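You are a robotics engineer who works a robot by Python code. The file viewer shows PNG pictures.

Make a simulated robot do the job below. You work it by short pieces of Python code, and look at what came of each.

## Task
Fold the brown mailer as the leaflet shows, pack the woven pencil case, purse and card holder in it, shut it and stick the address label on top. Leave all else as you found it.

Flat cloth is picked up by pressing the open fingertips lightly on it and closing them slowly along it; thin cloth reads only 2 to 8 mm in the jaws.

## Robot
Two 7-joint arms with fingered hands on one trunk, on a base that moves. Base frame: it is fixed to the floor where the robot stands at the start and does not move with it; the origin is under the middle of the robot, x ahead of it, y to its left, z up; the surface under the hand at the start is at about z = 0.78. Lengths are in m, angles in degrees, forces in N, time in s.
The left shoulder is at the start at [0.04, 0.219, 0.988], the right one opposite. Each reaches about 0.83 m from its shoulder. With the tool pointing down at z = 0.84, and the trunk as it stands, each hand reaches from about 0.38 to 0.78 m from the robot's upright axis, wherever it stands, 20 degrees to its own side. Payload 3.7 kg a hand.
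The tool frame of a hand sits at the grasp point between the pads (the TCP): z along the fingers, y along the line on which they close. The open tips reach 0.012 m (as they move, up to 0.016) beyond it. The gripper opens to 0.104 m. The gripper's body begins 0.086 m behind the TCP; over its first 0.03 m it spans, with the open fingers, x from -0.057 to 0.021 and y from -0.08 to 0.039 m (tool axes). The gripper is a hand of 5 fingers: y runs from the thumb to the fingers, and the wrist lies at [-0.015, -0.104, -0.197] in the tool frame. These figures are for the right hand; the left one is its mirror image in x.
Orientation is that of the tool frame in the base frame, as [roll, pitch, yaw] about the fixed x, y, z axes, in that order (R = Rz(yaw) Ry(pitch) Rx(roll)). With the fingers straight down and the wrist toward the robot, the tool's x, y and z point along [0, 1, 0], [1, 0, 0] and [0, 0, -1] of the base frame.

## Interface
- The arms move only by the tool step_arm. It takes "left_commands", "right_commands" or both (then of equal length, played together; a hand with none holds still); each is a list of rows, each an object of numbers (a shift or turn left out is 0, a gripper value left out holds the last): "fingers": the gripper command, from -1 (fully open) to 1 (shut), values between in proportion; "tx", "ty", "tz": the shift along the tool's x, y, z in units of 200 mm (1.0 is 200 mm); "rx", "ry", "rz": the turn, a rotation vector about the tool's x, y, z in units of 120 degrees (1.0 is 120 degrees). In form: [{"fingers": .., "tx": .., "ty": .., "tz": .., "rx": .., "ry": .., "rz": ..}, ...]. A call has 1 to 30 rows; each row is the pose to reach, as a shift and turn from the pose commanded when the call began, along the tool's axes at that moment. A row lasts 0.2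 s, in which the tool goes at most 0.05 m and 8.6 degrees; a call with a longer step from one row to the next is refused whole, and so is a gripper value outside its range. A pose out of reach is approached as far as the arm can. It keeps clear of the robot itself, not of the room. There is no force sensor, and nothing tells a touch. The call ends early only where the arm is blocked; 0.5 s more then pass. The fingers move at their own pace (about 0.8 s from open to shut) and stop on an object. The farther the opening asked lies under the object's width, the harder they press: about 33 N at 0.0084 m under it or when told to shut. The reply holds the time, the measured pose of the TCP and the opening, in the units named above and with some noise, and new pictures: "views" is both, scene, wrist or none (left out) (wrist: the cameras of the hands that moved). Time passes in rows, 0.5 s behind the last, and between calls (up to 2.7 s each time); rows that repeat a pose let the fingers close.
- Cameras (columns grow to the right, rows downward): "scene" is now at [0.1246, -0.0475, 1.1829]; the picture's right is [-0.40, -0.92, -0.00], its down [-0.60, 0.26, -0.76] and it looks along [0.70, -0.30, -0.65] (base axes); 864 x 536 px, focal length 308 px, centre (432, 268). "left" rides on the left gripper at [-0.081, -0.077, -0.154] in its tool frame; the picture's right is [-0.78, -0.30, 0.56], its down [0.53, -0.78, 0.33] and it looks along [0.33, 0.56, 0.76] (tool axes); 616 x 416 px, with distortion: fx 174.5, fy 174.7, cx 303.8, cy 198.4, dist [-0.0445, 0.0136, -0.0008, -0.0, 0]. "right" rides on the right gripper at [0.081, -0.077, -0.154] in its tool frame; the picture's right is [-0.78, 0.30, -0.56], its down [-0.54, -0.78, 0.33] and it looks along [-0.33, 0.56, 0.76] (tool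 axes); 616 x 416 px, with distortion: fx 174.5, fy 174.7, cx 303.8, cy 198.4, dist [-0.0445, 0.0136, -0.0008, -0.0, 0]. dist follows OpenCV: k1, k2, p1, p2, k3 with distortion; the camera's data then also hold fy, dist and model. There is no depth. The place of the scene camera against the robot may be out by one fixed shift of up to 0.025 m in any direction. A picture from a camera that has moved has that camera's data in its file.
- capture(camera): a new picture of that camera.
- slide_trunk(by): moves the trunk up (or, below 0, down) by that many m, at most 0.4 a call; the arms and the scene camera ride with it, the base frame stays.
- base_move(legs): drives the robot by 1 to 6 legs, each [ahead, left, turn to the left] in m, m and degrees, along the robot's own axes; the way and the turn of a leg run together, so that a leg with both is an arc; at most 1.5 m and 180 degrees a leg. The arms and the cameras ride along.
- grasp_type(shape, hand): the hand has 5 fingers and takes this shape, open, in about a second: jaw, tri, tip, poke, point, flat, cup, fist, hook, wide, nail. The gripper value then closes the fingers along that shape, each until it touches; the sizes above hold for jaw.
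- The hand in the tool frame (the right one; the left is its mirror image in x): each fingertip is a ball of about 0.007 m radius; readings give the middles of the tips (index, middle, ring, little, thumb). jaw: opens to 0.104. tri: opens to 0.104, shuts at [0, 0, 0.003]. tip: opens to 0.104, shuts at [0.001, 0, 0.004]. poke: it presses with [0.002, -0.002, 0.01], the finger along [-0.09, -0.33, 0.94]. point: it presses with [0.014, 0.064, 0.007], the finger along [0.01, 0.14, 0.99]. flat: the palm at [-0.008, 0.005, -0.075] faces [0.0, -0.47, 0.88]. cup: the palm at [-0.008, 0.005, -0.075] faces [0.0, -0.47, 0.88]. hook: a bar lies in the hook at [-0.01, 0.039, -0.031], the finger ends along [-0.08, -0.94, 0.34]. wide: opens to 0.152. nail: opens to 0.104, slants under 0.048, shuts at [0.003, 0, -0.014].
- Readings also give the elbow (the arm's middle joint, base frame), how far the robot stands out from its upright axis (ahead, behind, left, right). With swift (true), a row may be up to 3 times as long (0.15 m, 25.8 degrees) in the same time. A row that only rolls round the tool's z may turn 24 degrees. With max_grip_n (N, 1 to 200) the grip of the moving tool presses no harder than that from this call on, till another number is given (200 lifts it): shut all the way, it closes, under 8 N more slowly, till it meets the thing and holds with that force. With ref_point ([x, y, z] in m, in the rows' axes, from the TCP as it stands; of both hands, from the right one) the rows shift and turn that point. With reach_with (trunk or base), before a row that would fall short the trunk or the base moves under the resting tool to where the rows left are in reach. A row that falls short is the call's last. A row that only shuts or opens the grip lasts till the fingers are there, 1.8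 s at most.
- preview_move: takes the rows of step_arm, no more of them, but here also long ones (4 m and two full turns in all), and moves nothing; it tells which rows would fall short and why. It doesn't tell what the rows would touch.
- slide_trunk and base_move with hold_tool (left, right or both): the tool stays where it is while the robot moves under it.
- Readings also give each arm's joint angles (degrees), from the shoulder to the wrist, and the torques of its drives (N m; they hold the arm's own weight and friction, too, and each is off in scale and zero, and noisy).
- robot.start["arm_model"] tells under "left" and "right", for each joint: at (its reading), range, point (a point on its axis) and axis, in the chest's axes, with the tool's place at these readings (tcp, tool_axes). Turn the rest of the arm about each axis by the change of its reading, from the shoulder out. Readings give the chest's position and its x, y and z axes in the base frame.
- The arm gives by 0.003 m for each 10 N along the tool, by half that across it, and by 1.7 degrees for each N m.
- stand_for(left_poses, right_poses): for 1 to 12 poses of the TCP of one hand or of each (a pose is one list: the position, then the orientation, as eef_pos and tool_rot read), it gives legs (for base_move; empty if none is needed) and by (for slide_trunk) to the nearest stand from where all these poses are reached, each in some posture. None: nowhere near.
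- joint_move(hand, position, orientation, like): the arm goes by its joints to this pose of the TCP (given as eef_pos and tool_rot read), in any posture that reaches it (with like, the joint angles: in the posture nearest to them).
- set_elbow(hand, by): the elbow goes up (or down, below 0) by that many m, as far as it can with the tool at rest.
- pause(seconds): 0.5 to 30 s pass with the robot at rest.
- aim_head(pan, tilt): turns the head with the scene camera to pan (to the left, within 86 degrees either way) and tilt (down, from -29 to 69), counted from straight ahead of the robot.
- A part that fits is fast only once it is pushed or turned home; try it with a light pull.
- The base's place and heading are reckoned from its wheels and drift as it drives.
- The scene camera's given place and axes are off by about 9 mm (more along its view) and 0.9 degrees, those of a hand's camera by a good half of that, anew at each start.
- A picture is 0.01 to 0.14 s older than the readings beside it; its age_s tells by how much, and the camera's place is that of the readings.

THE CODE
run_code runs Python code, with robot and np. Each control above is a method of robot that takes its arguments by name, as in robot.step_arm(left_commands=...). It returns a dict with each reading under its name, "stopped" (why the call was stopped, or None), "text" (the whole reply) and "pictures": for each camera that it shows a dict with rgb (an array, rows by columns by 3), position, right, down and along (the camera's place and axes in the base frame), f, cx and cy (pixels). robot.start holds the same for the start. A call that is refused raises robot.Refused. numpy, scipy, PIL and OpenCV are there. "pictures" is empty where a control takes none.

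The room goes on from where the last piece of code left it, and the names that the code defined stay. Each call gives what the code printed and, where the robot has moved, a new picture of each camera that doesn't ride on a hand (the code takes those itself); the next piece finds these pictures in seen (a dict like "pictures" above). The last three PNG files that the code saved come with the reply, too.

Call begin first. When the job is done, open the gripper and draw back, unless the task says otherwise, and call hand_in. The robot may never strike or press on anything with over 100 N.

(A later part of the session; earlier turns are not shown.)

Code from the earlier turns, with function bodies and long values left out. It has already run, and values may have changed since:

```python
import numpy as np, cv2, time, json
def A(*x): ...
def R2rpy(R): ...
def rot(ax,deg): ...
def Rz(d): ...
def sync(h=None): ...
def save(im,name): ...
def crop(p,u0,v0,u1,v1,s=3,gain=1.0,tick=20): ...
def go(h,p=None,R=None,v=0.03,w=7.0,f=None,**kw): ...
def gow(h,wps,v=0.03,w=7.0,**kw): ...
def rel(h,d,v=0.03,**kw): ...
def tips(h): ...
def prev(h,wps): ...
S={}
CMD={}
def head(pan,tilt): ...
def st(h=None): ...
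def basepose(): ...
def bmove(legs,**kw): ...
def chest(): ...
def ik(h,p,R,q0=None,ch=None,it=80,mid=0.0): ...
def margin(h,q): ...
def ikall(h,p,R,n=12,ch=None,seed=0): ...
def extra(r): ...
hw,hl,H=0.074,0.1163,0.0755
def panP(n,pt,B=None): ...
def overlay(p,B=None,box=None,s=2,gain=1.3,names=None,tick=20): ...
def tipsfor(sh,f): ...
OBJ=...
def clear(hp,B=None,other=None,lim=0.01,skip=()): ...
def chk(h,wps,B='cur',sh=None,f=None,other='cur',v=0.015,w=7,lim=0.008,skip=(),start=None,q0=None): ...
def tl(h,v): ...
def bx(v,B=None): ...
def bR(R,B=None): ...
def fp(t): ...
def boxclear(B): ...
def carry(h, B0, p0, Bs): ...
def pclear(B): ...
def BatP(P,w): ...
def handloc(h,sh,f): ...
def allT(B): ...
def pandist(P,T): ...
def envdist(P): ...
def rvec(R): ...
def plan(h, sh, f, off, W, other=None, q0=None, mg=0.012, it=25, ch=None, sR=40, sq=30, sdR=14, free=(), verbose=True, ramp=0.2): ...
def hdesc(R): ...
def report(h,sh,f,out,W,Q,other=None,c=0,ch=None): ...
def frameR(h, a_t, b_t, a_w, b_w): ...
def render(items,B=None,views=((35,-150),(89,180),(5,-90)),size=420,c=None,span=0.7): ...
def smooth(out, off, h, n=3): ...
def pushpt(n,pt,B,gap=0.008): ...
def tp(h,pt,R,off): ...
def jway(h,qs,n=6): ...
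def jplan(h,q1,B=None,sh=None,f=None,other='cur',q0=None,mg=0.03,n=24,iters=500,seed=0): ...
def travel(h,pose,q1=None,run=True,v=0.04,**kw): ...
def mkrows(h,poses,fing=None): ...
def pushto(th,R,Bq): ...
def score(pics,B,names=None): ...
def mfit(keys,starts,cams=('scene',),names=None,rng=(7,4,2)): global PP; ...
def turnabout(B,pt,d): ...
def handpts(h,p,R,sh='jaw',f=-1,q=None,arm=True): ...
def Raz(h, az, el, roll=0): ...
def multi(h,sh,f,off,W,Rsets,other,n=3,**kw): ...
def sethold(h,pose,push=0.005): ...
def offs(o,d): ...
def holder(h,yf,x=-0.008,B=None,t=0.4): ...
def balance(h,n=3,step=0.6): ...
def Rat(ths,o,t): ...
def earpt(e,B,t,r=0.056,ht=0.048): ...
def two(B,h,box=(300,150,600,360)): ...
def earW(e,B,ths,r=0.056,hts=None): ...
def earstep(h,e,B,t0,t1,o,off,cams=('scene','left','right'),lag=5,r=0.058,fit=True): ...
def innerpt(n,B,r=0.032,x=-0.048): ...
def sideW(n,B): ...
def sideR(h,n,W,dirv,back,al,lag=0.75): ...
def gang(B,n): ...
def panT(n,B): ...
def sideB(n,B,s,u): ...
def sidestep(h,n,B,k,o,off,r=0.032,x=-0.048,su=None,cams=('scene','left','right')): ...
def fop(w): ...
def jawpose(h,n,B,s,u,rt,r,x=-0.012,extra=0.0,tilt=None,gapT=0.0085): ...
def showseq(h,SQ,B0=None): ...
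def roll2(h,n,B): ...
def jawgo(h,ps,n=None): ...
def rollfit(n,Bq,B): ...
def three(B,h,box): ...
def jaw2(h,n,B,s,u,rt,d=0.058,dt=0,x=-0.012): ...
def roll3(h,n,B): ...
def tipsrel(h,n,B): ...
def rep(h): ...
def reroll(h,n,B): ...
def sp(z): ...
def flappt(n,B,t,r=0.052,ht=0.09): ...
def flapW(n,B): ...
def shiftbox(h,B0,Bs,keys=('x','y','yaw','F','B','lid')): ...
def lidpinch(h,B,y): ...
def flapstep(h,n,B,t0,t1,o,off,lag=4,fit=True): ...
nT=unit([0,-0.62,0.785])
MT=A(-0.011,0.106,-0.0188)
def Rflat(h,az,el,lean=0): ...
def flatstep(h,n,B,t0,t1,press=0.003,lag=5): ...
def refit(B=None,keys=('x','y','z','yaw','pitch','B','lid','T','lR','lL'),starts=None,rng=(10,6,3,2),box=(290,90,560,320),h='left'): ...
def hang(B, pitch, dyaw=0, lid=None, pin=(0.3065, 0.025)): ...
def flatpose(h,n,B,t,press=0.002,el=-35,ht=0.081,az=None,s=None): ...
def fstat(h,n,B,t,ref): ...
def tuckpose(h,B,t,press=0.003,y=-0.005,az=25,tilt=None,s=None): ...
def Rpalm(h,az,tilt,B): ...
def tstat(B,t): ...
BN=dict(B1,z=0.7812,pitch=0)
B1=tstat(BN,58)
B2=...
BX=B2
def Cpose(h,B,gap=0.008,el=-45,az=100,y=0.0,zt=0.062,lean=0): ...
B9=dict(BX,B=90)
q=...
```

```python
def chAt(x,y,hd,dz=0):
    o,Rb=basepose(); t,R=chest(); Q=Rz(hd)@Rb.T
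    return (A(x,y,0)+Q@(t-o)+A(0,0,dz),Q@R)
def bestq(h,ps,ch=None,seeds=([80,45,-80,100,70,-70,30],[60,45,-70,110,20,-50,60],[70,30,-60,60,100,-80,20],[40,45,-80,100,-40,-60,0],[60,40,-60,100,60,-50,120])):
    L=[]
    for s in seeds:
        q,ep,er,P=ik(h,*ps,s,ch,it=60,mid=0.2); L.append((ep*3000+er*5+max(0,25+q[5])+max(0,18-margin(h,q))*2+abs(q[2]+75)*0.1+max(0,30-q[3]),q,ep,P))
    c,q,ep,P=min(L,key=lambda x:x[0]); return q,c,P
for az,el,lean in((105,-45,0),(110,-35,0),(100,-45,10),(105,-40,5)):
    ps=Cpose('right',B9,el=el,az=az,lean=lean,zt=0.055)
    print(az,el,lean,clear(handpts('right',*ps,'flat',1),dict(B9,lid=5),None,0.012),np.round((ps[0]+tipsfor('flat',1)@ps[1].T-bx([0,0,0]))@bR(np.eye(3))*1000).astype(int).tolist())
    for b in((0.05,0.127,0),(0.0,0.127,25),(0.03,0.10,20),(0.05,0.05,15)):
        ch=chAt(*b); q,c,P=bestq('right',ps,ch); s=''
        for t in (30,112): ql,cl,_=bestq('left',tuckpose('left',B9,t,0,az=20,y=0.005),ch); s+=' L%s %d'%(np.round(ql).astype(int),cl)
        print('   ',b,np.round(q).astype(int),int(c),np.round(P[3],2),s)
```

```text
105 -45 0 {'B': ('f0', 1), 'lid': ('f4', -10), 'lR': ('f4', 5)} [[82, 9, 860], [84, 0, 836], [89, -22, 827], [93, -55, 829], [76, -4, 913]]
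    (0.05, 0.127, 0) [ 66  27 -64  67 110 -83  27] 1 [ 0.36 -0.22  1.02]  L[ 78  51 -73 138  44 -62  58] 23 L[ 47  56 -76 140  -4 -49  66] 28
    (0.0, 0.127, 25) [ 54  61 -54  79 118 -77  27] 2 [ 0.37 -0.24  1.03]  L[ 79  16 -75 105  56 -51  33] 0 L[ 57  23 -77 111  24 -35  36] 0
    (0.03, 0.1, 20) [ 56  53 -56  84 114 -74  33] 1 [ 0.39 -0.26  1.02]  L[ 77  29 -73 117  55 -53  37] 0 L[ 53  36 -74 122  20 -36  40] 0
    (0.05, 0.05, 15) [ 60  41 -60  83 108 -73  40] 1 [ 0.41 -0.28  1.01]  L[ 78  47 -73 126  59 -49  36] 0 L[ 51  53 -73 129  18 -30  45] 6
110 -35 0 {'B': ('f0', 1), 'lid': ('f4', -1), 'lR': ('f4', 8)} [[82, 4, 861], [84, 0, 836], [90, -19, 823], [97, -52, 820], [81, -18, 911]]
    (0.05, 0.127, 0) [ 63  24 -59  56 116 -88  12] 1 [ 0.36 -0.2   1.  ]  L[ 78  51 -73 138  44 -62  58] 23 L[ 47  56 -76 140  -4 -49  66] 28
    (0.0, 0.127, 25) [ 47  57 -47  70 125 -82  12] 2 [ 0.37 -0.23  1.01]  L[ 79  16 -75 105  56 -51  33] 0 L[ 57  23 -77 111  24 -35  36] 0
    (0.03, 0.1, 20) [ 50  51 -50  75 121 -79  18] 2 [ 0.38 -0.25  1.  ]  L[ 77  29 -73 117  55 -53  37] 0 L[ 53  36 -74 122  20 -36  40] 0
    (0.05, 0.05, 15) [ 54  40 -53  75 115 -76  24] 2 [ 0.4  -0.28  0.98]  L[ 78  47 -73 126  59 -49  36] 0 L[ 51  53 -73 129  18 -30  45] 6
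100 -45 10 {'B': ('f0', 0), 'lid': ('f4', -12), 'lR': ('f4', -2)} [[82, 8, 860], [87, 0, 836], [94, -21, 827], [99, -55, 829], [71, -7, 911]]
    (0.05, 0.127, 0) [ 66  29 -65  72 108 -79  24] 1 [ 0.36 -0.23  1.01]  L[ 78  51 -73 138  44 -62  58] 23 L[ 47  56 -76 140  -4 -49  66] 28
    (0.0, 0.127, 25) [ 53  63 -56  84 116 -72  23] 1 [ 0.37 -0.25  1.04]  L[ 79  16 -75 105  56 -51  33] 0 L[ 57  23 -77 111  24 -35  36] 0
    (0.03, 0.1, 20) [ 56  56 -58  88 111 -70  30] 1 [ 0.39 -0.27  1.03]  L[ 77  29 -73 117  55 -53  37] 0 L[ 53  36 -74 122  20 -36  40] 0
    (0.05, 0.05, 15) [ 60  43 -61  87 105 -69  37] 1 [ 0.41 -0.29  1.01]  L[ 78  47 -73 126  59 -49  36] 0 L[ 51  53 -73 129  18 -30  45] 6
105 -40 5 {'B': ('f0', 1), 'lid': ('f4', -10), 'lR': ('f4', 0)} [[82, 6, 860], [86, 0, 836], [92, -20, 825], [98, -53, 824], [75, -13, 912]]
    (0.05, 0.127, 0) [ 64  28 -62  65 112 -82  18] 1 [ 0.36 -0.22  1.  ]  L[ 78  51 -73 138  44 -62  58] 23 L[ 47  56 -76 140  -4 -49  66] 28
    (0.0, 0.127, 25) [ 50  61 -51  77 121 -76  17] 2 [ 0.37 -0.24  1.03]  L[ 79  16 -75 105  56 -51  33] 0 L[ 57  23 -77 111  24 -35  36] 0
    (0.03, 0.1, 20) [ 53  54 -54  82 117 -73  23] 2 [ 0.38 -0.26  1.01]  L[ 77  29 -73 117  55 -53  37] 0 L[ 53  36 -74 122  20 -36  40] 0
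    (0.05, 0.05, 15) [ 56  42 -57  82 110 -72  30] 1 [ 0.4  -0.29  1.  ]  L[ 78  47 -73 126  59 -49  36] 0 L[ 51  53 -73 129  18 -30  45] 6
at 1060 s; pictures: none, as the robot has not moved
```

```python
rel('left',[-0.02,0.03,0.03]); rel('right',[0,-0.06,0.02])
def legto(x,y,hd):
    # one arc leg to the work-frame pose
    o,Rb=basepose(); d=Rb.T@(A(x,y,0)-o); th=hd-R2rpy(Rb)[2]; t=np.radians(th)
    if abs(t)<1e-3: return [d[0],d[1],th]
    Mx=np.array([[np.sin(t),np.cos(t)-1],[1-np.cos(t),np.sin(t)]])/t; v=np.linalg.solve(Mx,d[:2]); return [v[0],v[1],th]
print(legto(0.0,0.127,25))
r=bmove([legto(0.0,0.127,25)],hold_tool='both'); print(extra(r)); st()
head(-25,50)
B1=refit(BX,keys=('x','y','yaw','B','lid','T'),h='right',box=(290,90,580,340))
```

```text
[np.float64(0.054159968654196075), np.float64(-0.011157113627060598), np.float64(25.74627654298372)]
base [-0.0257  0.1231  0.    ] 12.553723457016286
[]
left p [0.4375 0.2195 0.9327] err [0. 0. 0.] deg 0.0 w 0.0 flat q [ 37  33 -65 128 -22 -53  59] el [0.1  0.54 0.91]
right p [0.459  0.0284 1.0725] err [0. 0. 0.] deg 0.0 w 0.0961 flat q [ 93  72 -75 142  42 -69  70] el [ 0.24 -0.35  1.13]
mfit {'x': 0.5275, 'y': 0.155, 'yaw': -15.5, 'B': 83.8, 'lid': 7.8, 'T': 30.9} scores [0.76]
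at 1066 s; pictures: scene, a.png
```

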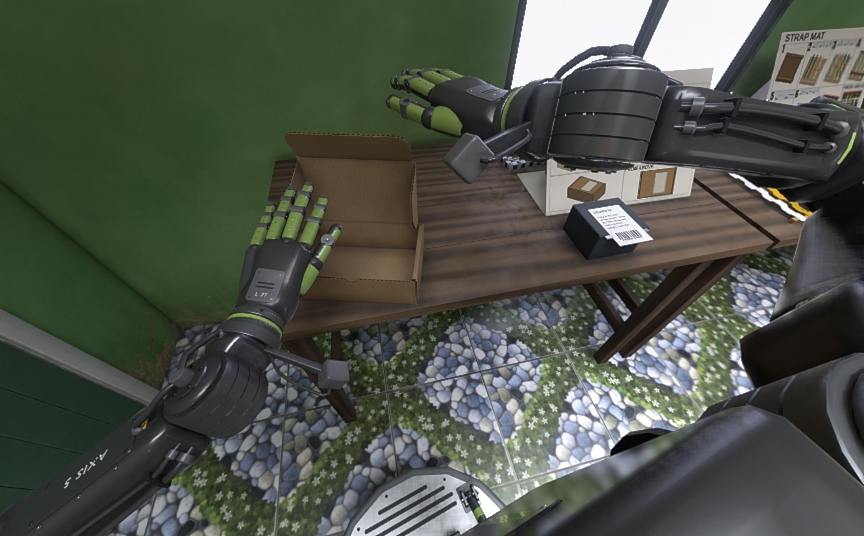

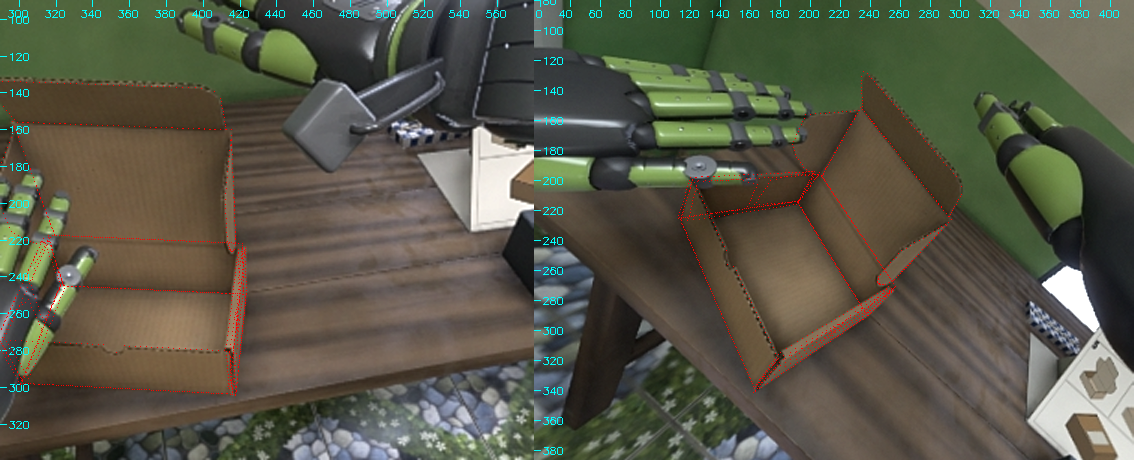

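```python
BX=B1
CK=dict(el=-35,az=110,lean=-8,zt=0.056)
ps=Cpose('right',BX,**CK); print(clear(handpts('right',*ps,'flat',1),BX,None,0.012))
Q=bR(np.eye(3),BX); pre=offs(ps,Q@A(0.02,-0.15,0.03)); q,c,P=bestq('right',pre); print(pre[0],q,c,clear(handpts('right',*pre,'flat',1,q),BX,None,0.04))
travel('right',pre,q)
r=bmove([legto(0.0,0.127,25)],hold_tool='both'); st()
head(-20,50)
BX=refit(BX,keys=('x','y','yaw','B','lid','T'),h='right',box=(260,90,550,340))
```

```text
{'B': ('f1', 1), 'lid': ('f4', -3), 'lR': ('f4', 5)}
[ 0.5183 -0.0706  0.9251] [  67.8176   43.902   -57.1589   35.9668  122.9418 -105.8676    3.4685] 19.79661352831434 {'B': ('f1', 39), 'eBR': ('f1', 40)}
jplan cost 2.0 worst 0.005
base [0.0024 0.1278 0.    ] 25.353723457016287
left p [0.4373 0.2208 0.9323] err [0. 0. 0.] deg 0.0 w 0.0 flat q [ 40  23 -71 124 -19 -49  54] el [0.07 0.53 0.9 ]
right p [ 0.5179 -0.0688  0.9265] err [0. 0. 0.] deg 0.0 w 0.0961 flat q [ 56  76 -65  66 143 -92   4] el [ 0.33 -0.29  1.08]
mfit {'x': 0.5261, 'y': 0.1595, 'yaw': -15.3, 'B': 87.1, 'lid': 2.3, 'T': 33.7} scores [0.78]
at 1074 s; pictures: scene, a.png
```

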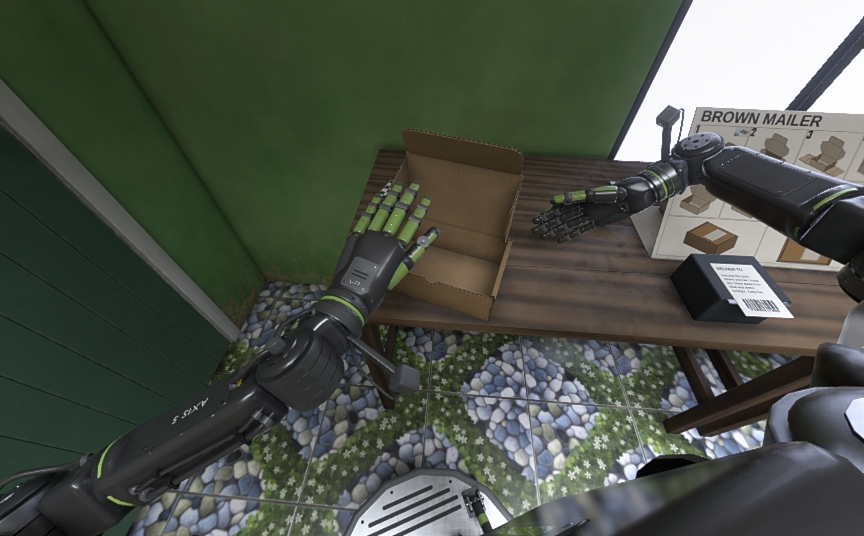

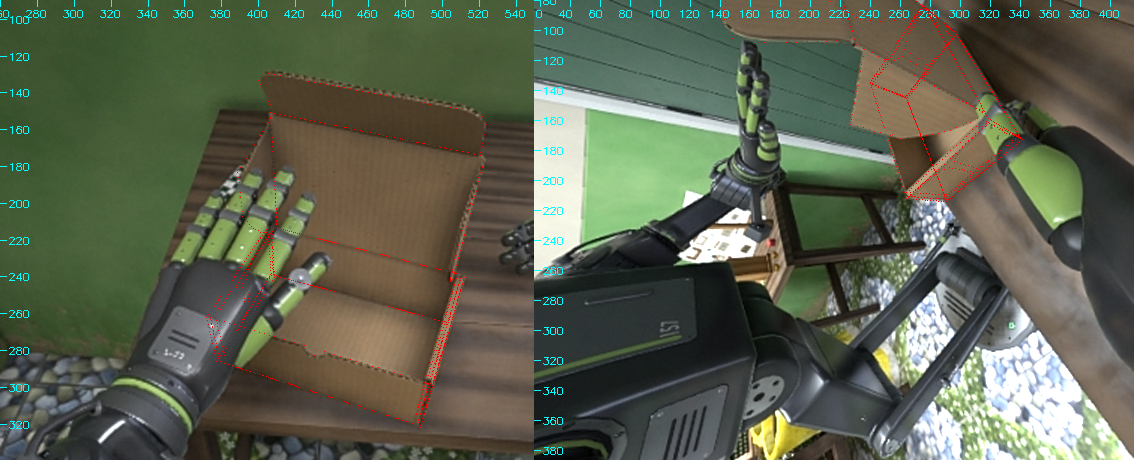

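```python
CK=dict(el=-35,az=110,lean=-16,zt=0.056)
BN=dict(BX,B=85,lid=5,T=31)
ps=Cpose('right',BN,**CK); Q=bR(np.eye(3),BN)
print(np.round((ps[0]+tipsfor('flat',1)@ps[1].T-bx([0,0,0]))@Q*1000).astype(int).tolist())
wps=[offs(ps,Q@A(0.02,-0.12,0.02)),offs(ps,Q@A(0.02,0,0)),offs(ps,Q@A(0.004,0,0))]
chk('right',wps,B=BN,f=1); print(prev('right',wps)[:60])
gow('right',wps,v=0.02)
pl=tuckpose('left',BN,31,-0.03,az=20,y=0.003); q,c,P=bestq('left',pl); print(q,c)
travel('left',pl,q); st()
BX=refit(BN,keys=('x','y','yaw','B','lid','T'),h='left',box=(260,90,550,340))
save(np.hstack([overlay(PP['left'],BX,box=(150,50,616,400),s=1.5),overlay(PP['right'],BX,box=(50,0,516,350),s=1.5)]),'b')
```

```text
[[91, 6, 860], [87, 0, 836], [87, -21, 824], [88, -54, 822], [98, -12, 912]]
r [ 0.527 -0.03   0.924] m18  
r [0.558 0.086 0.904] m18  
r [0.543 0.09  0.904] m25  B:f1/4 lid:f4/4
every row is in reach
right fingertips at the last pose, as 
[ 85.2754   8.6706 -74.7153  90.2955  64.6224 -48.9971  25.907 ] 0.03214272781823052
jplan cost 2.0 worst 0.000
left p [0.5191 0.1728 1.0304] err [-1.4  1.7 -1.1] deg 0.4 w 0.0 flat q [100  11 -93  92  72 -35  36] el [0.2  0.52 1.18]
right p [0.5441 0.0905 0.9018] err [ 1.1  0.7 -2.4] deg 0.2 w 0.0961 flat q [ 60  60 -67  68 139 -76  22] el [ 0.38 -0.22  1.04]
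mfit {'x': 0.5261, 'y': 0.1592, 'yaw': -15.5, 'B': 87.9, 'lid': 1.9, 'T': 29.3} scores [0.79]
at 1083 s; pictures: scene, a.png, b.png
```

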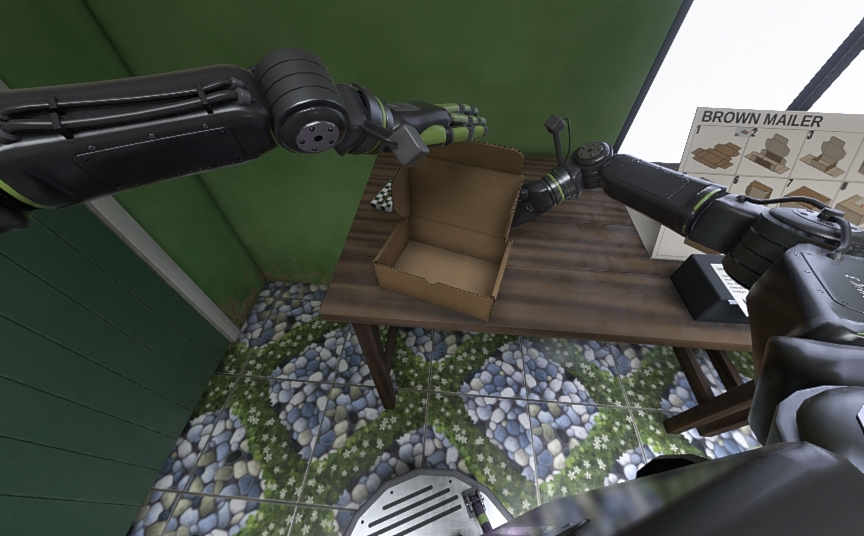

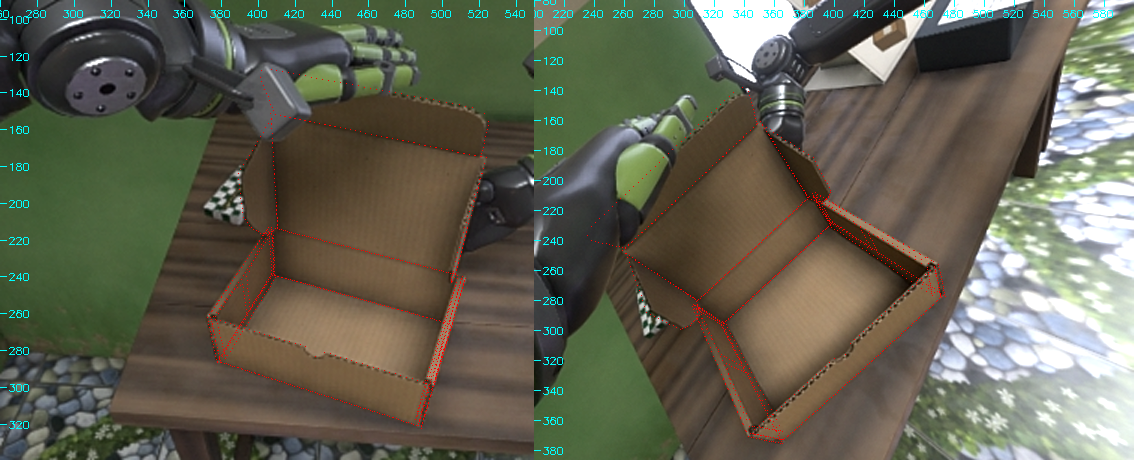

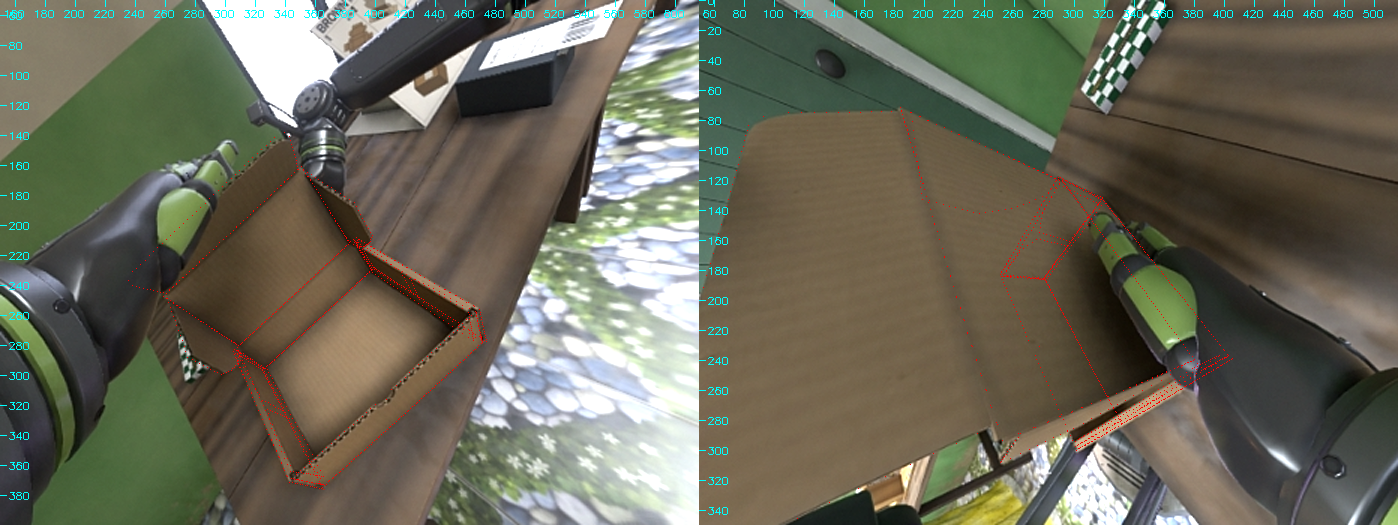

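```python
BN=dict(BX,B=89,lid=2,T=30)
go('right',*Cpose('right',BN,gap=0.008,**CK),v=0.005)
TK=lambda t,pr=0.003,B=None:tuckpose('left',B or BN,t,pr,az=20,y=-0.003,tilt=np.interp(t,[30,60,112],[10,2,2]))
go('left',*TK(30,-0.008),v=0.01); sync('left'); go('left',*TK(30,-0.004))
gow('left',[TK(t) for t in (33,41,49,57,65)],v=0.008)
def tstat(B,t,box=(300,90,590,340)):
    Bn=refit(B,keys=('x','y','z','yaw','pitch','B','lid','T'),starts=[dict(B,T=t+d,lid=B['lid']+dl,x=B['x']+dx) for d,dl,dx in((0,0,0),(-12,5,0),(-25,10,0),(10,-4,0),(-10,5,0.008))],h='left',box=box)
    print('dev',[np.round((A(S[h+'_fingertips'])[:4]-tl(h,tipsfor('flat',1)[:4]))@tl(h,nT)*1000,1) for h in('left','right')]); st()
    save(np.hstack([overlay(PP['left'],Bn,box=(150,50,616,400),s=1.5),overlay(PP['right'],Bn,box=(50,0,516,350),s=1.5)]),'b'); return Bn
B1=tstat(BN,65)
```

```text
mfit {'x': 0.525, 'y': 0.1598, 'z': 0.7815, 'yaw': -15.4, 'pitch': -0.2, 'B': 87.3, 'lid': 8.0, 'T': 59.1} scores [0.8, 0.8, 0.8, 0.8]
dev [array([ 0.6, -0.5,  0.9, -0.9]), array([ 1. , -0.6,  0.1, -1.2])]
left p [0.4861 0.1778 0.9584] err [-2.3 -0.7  2.8] deg 0.5 w 0.0 flat q [ 75  20 -86 108  22 -32  54] el [0.17 0.55 1.05]
right p [0.536  0.0914 0.9032] err [ 0.8 -0.2 -1.8] deg 0.1 w 0.0961 flat q [ 59  61 -67  71 139 -75  23] el [ 0.38 -0.23  1.04]
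at 1088 s; pictures: scene, a.png, b.png
```

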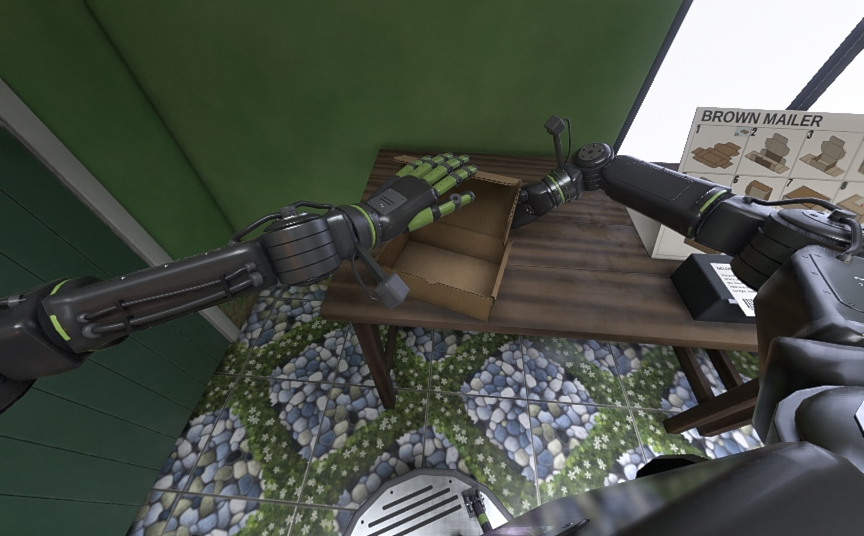

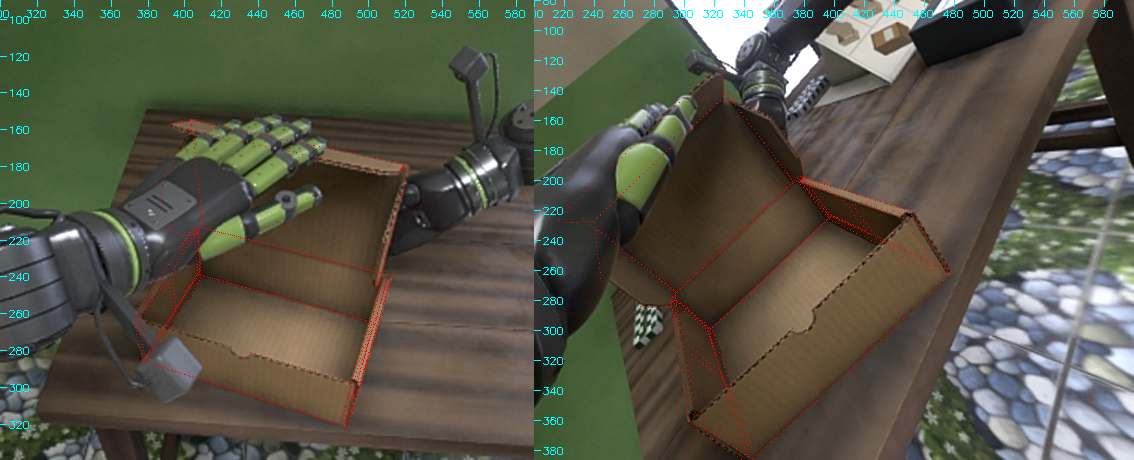

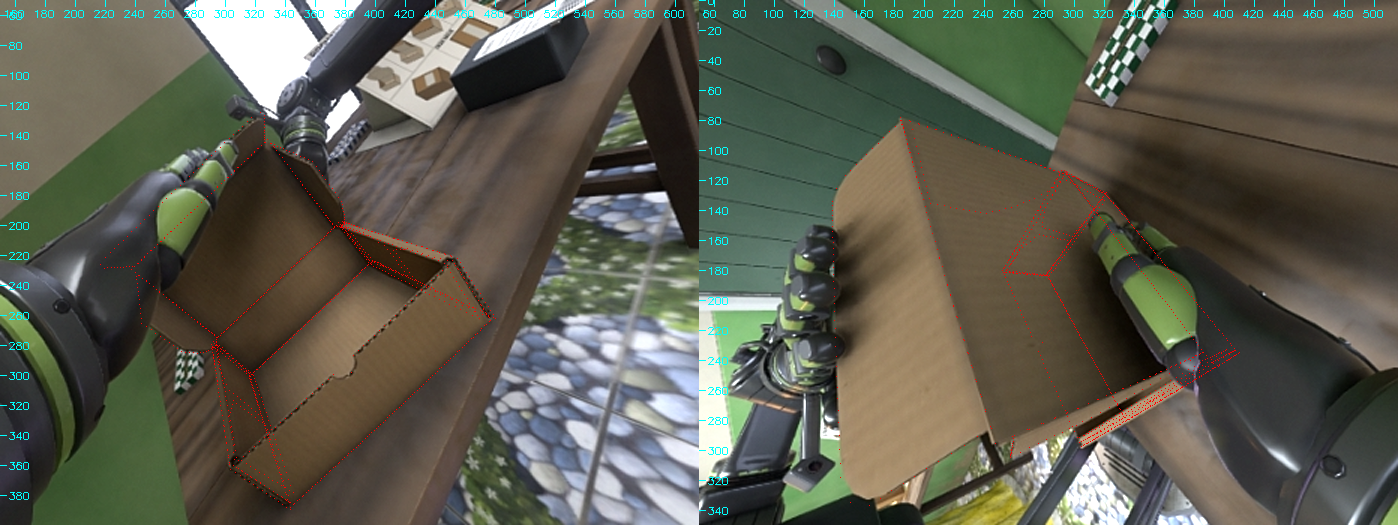

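```python
gow('left',[TK(t) for t in (73,81,89)],v=0.008)
B1=tstat(B1,85)
gow('left',[TK(t) for t in (97,105)],v=0.008)
B1=tstat(B1,B1['T']+15)
```

```text
mfit {'x': 0.525, 'y': 0.1598, 'z': 0.781, 'yaw': -15.5, 'pitch': -0.5, 'B': 87.7, 'lid': 10.5, 'T': 78.9} scores [0.82, 0.82, 0.82, 0.82]
dev [array([ 0.3, -0.5,  0.9, -1.6]), array([ 1. , -0.6,  0.1, -1.2])]
left p [0.4749 0.1802 0.93  ] err [-2.  -3.6  1.8] deg 0.7 w 0.0 flat q [ 70  22 -86 109  17 -31  53] el [0.16 0.55 1.02]
right p [0.536  0.0915 0.9031] err [ 0.8 -0.1 -1.9] deg 0.1 w 0.0961 flat q [ 59  61 -67  71 139 -75  23] el [ 0.38 -0.23  1.04]
mfit {'x': 0.5254, 'y': 0.1594, 'z': 0.7816, 'yaw': -15.5, 'pitch': -0.3, 'B': 87.6, 'lid': 11.3, 'T': 96.7} scores [0.84, 0.84, 0.84, 0.84]
dev [array([ 3.8, -2.5, -1.4, -0.3]), array([ 1. , -0.6,  0.1, -1.2])]
left p [0.4762 0.1805 0.9138] err [-1.9 -3.   1.8] deg 1.0 w 0.096 flat q [ 67  21 -86 108  15 -30  53] el [0.15 0.55 1.  ]
right p [0.536  0.0915 0.9031] err [ 0.8 -0.1 -1.9] deg 0.1 w 0.0961 flat q [ 59  61 -67  71 139 -75  23] el [ 0.38 -0.23  1.04]
at 1091 s; pictures: scene, a.png, b.png
```

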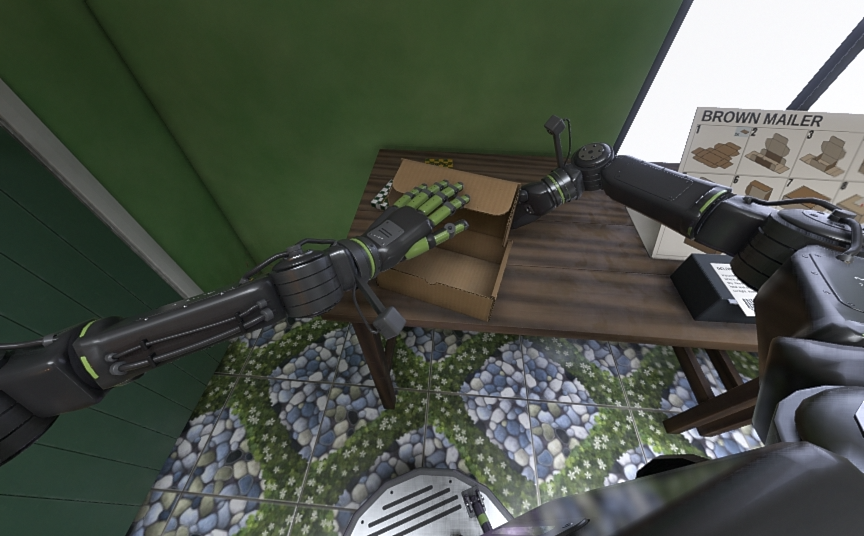

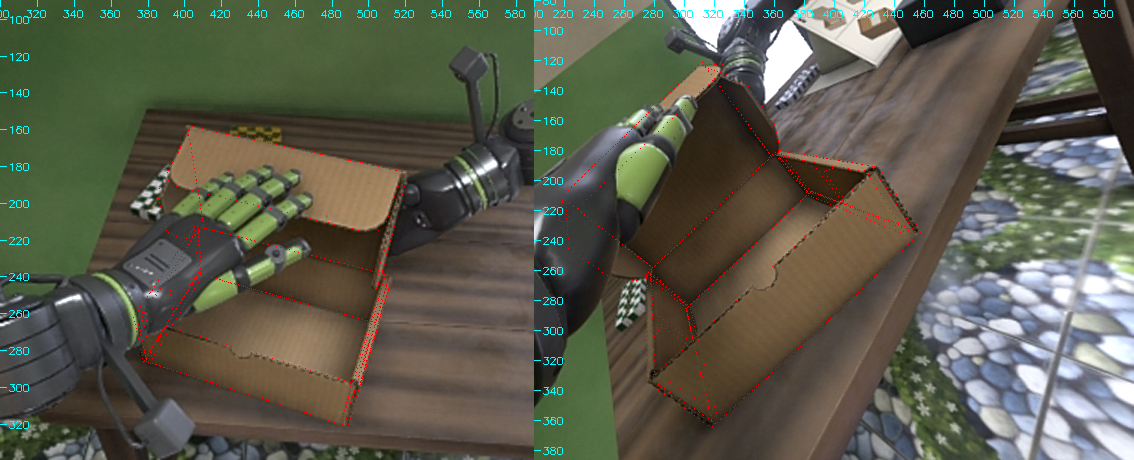

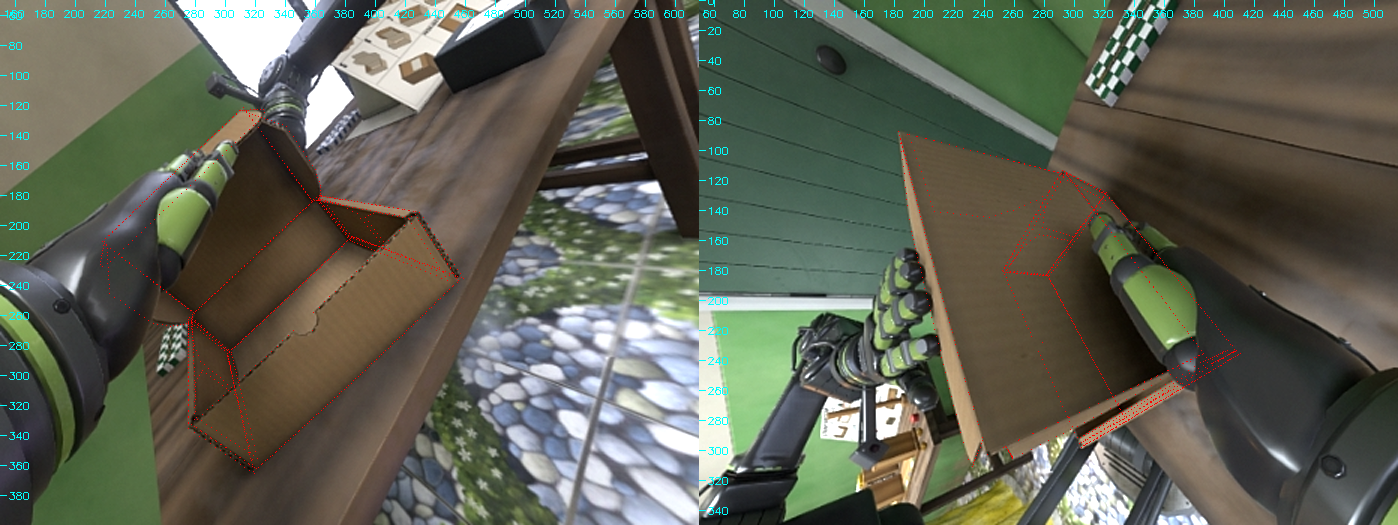

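```python
Q=bR(np.eye(3),BN)
rel('left',Q@A(0.004,0,-0.007),v=0.004)
B1=tstat(B1,108)
print(np.round((tips('left')-panT('T',B1)[0])@panT('T',B1)[1]-A(0.2935,0,0),3))
```

```text
mfit {'x': 0.5248, 'y': 0.1594, 'z': 0.781, 'yaw': -15.5, 'pitch': -0.3, 'B': 87.6, 'lid': 9.6, 'T': 107.9} scores [0.83, 0.83, 0.83, 0.82]
dev [array([ 4.1, -3.5, -1.4, -0.1]), array([ 1. , -0.6,  0.1, -1.2])]
left p [0.4806 0.1784 0.9072] err [-1.3 -4.1  2.2] deg 1.1 w 0.0002 flat q [ 66  21 -86 106  14 -29  53] el [0.15 0.55 1.  ]
right p [0.536  0.0916 0.9031] err [ 0.8  0.  -1.9] deg 0.1 w 0.0961 flat q [ 59  61 -67  71 139 -75  23] el [ 0.38 -0.23  1.04]
[[ 0.055 -0.03  -0.007]
 [ 0.035 -0.013 -0.007]
 [ 0.037  0.01  -0.006]
 [ 0.055  0.04  -0.01 ]
 [ 0.104 -0.041 -0.025]]
at 1092 s; pictures: scene, a.png, b.png
```

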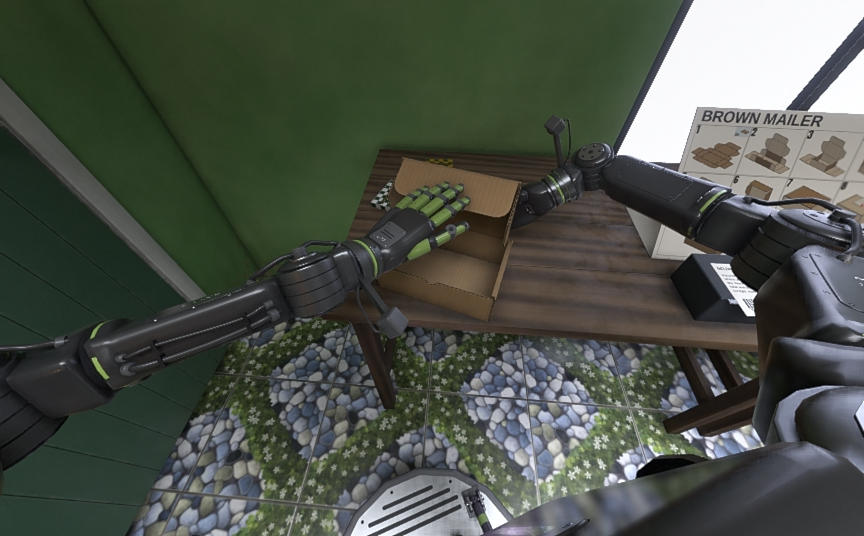

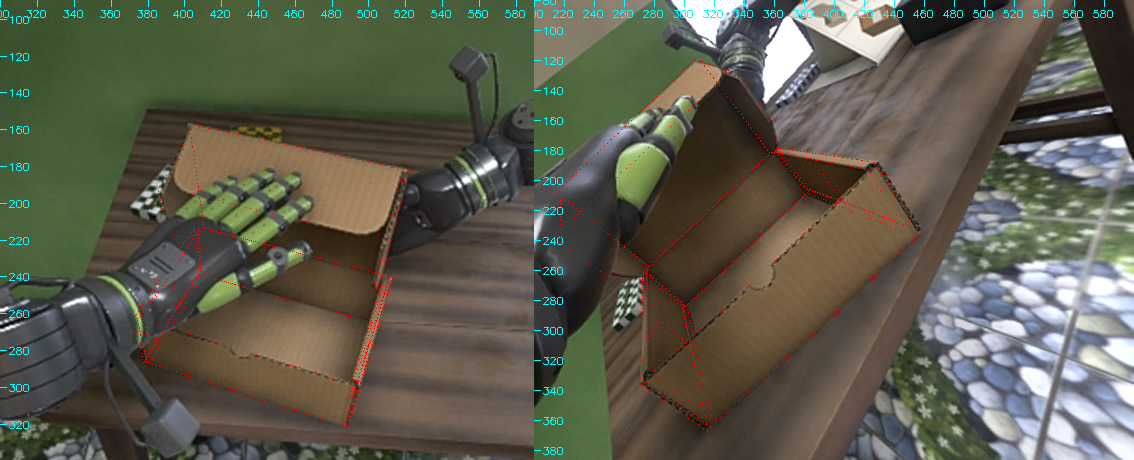

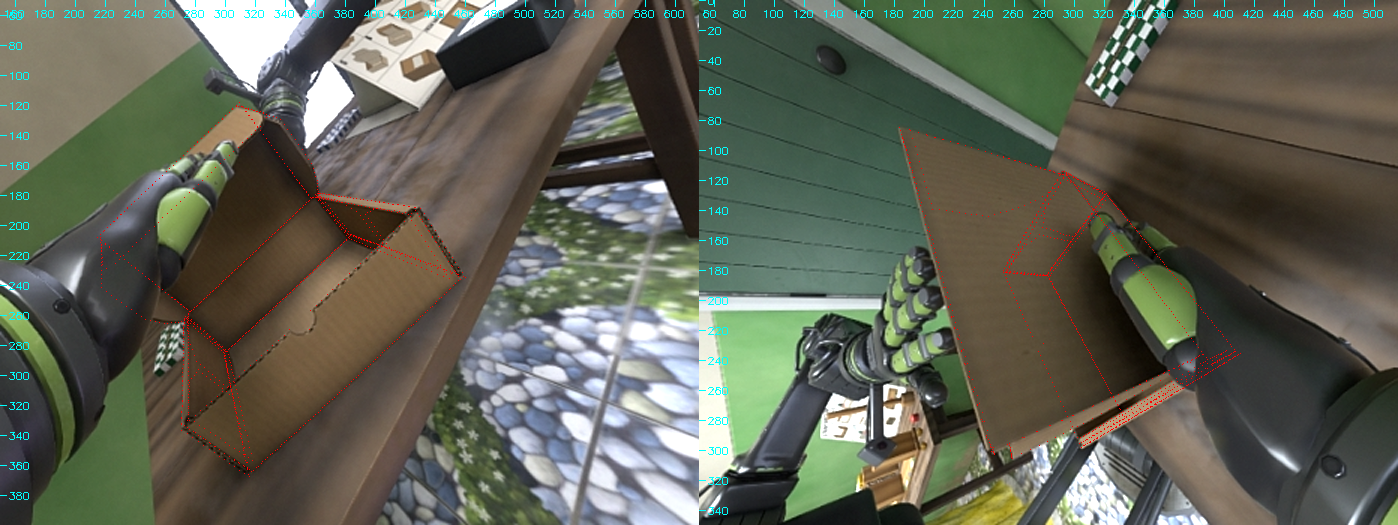

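```python
def abouthinge(pose,B,d):
    t=panP('B',(hw+H,0),B); ax=bR(np.eye(3),B)@A(0,-1,0); Qh=rot(ax,d); return (t+Qh@(pose[0]-t),Qh@pose[1])
rel('left',Q@A(-0.002,0,0.004),v=0.004)
P0=CMD['left']; T0=P0[0]+P0[1]@tl('left',MT)
wps=[tp('left',abouthinge((T0,P0[1]),B1,-d)[0],P0[1],MT) for d in (5,10,15,20)]
gow('left',wps,v=0.007)
B2=tstat(dict(B1,lid=-8),100)
gow('left',[offs(CMD['left'],Q@A(-0.002,0,0.015)),offs(CMD['left'],Q@A(-0.002,0,0.04)),offs(CMD['left'],Q@A(-0.04,0,0.07))],v=0.008)
B1=tstat(dict(B2,lid=-2),75)
```

```text
mfit {'x': 0.5197, 'y': 0.1678, 'z': 0.7901, 'yaw': -19.2, 'pitch': 6.4, 'B': 87.6, 'lid': -1.8, 'T': 106.9} scores [0.83, 0.83, 0.83, 0.74]
dev [array([ 0.2,  0.1, -7. , -0.1]), array([ 1.9,  0.1,  1.7, -1.2])]
left p [0.5242 0.1678 0.921 ] err [-2.1 -2.3  1.3] deg 0.5 w 0.096 flat q [ 72  15 -88  96  19 -25  53] el [0.18 0.52 1.03]
right p [0.5363 0.0926 0.9035] err [ 1.1  1.  -1.5] deg 0.3 w 0.0 flat q [ 59  61 -67  71 139 -74  23] el [ 0.38 -0.23  1.05]
mfit {'x': 0.516, 'y': 0.167, 'z': 0.7812, 'yaw': -18.7, 'pitch': 0.1, 'B': 86.6, 'lid': 2.2, 'T': 51.4} scores [0.77, 0.74, 0.72, 0.71]
dev [array([ 1.9, -1.4,  0.5, -0.1]), array([ 4.7,  0.1,  1.2, -1.2])]
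left p [0.4873 0.1787 0.9895] err [-0.4 -2.1 -0.2] deg 0.4 w 0.096 flat q [ 81  20 -87 109  27 -33  55] el [0.17 0.55 1.08]
right p [0.5357 0.0931 0.9024] err [ 0.5  1.5 -2.6] deg 0.1 w 0.0 flat q [ 59  61 -67  71 139 -74  22] el [ 0.38 -0.23  1.04]
at 1098 s; pictures: scene, a.png, b.png
```

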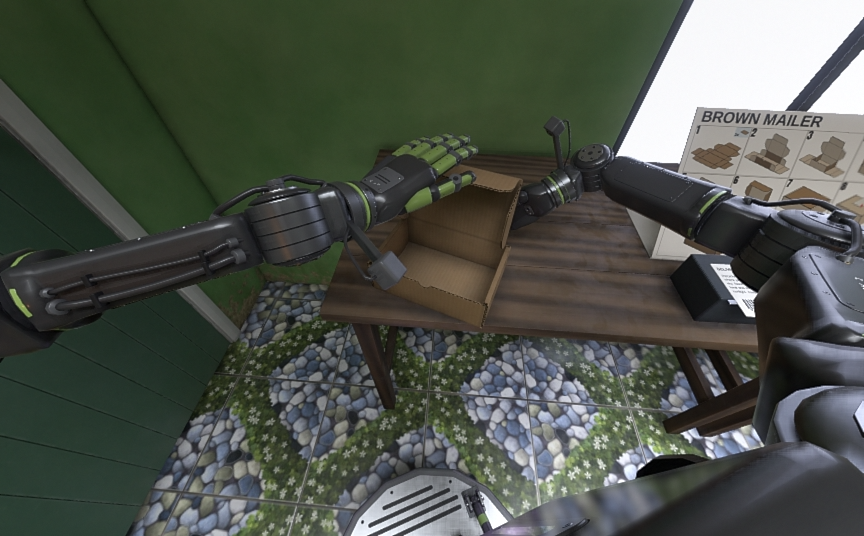

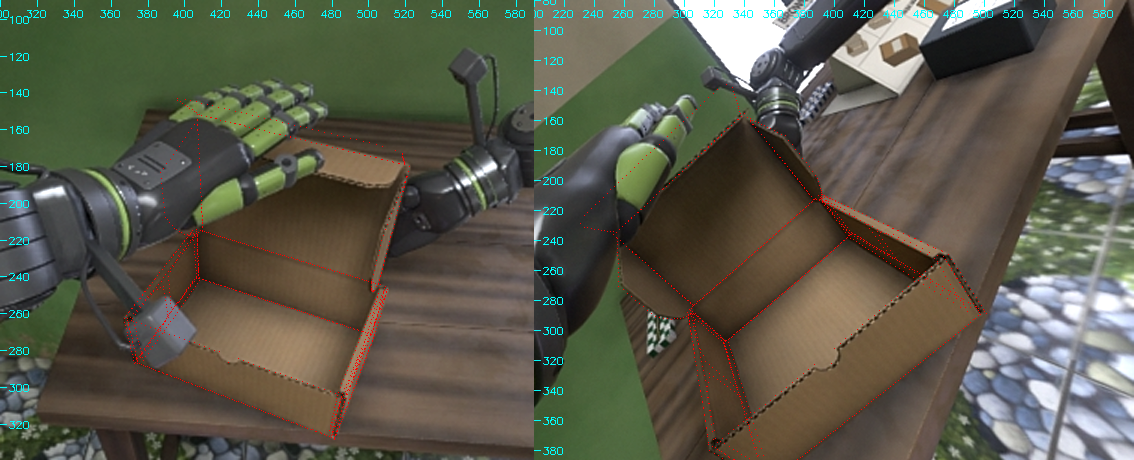

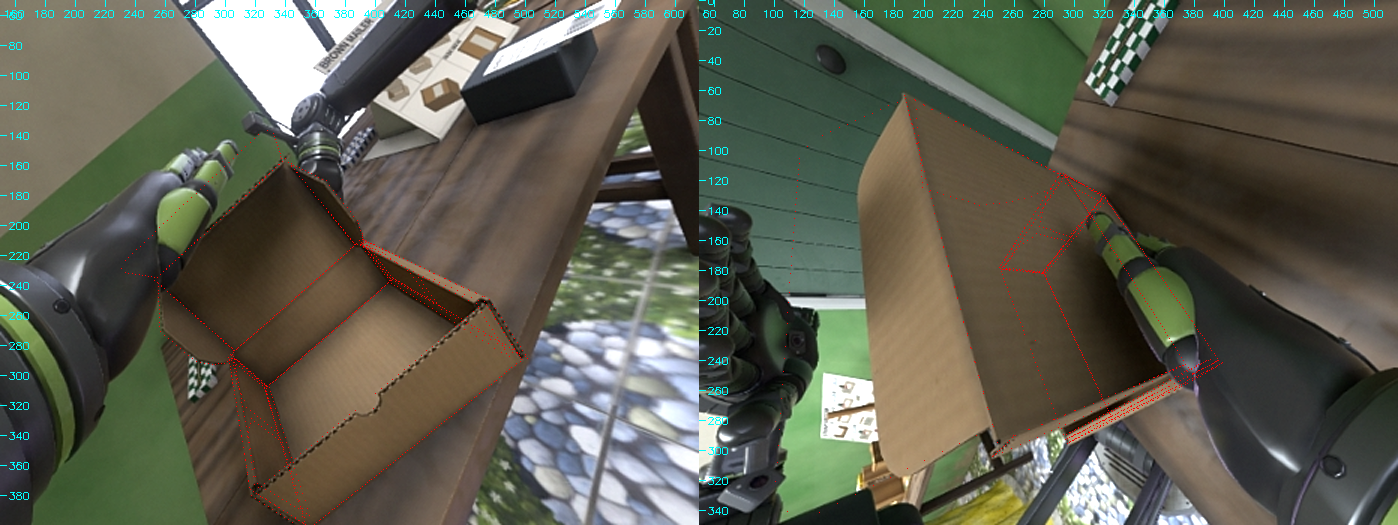

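```python
B1=mfit(['x','y','yaw','B','lid','T'],[dict(B1,T=t,pitch=0,z=0.7812) for t in(68,74,80)],cams=None,rng=(4,3,2)); BX=B1
Q=bR(np.eye(3),BX); c=CMD['right']
wps=[offs(c,Q@A(0.02,0,0.003)),offs(c,Q@A(0.02,-0.13,0.03))]
chk('right',wps,f=1); gow('right',wps,v=0.02)
rel('left',[-0.03,0.08,0.04])
BX=refit(BX,keys=('x','y','yaw','B','lid','T','lL','lR'),rng=(5,3,2),box=(300,90,590,340))
p=PP['scene']; save(crop(p,340,120,720,340,3,1.3),'b'); print(OBJ)
```

```text
mfit {'x': 0.5158, 'y': 0.1672, 'yaw': -18.5, 'B': 86.3, 'lid': 2.1, 'T': 77.2} scores [0.79, 0.79, 0.77]
r [0.554 0.085 0.908] m25  
r [ 0.513 -0.038  0.935] m18  
mfit {'x': 0.517, 'y': 0.1668, 'yaw': -18.4, 'B': 87.2, 'lid': 1.3, 'T': 76.9, 'lL': 86.9, 'lR': 90.6} scores [0.82]
{'disp': ([0.4, -0.425, 0.78], [0.565, -0.293, 0.865]), 'foot': ([0.61, -0.68, 0.77], [0.8, -0.298, 0.785]), 'purse': ([0.712, 0.25, 0.78], [0.83, 0.345, 0.81]), 'card': ([0.905, 0.14, 0.78], [0.965, 0.23, 0.805]), 'pencil': ([0.82, -0.48, 0.78], [0.89, -0.285, 0.815]), 'under': ([0.43, -2, 0.0], [1.03, 0.9, 0.745])}
at 1102 s; pictures: scene, a.png, b.png
```

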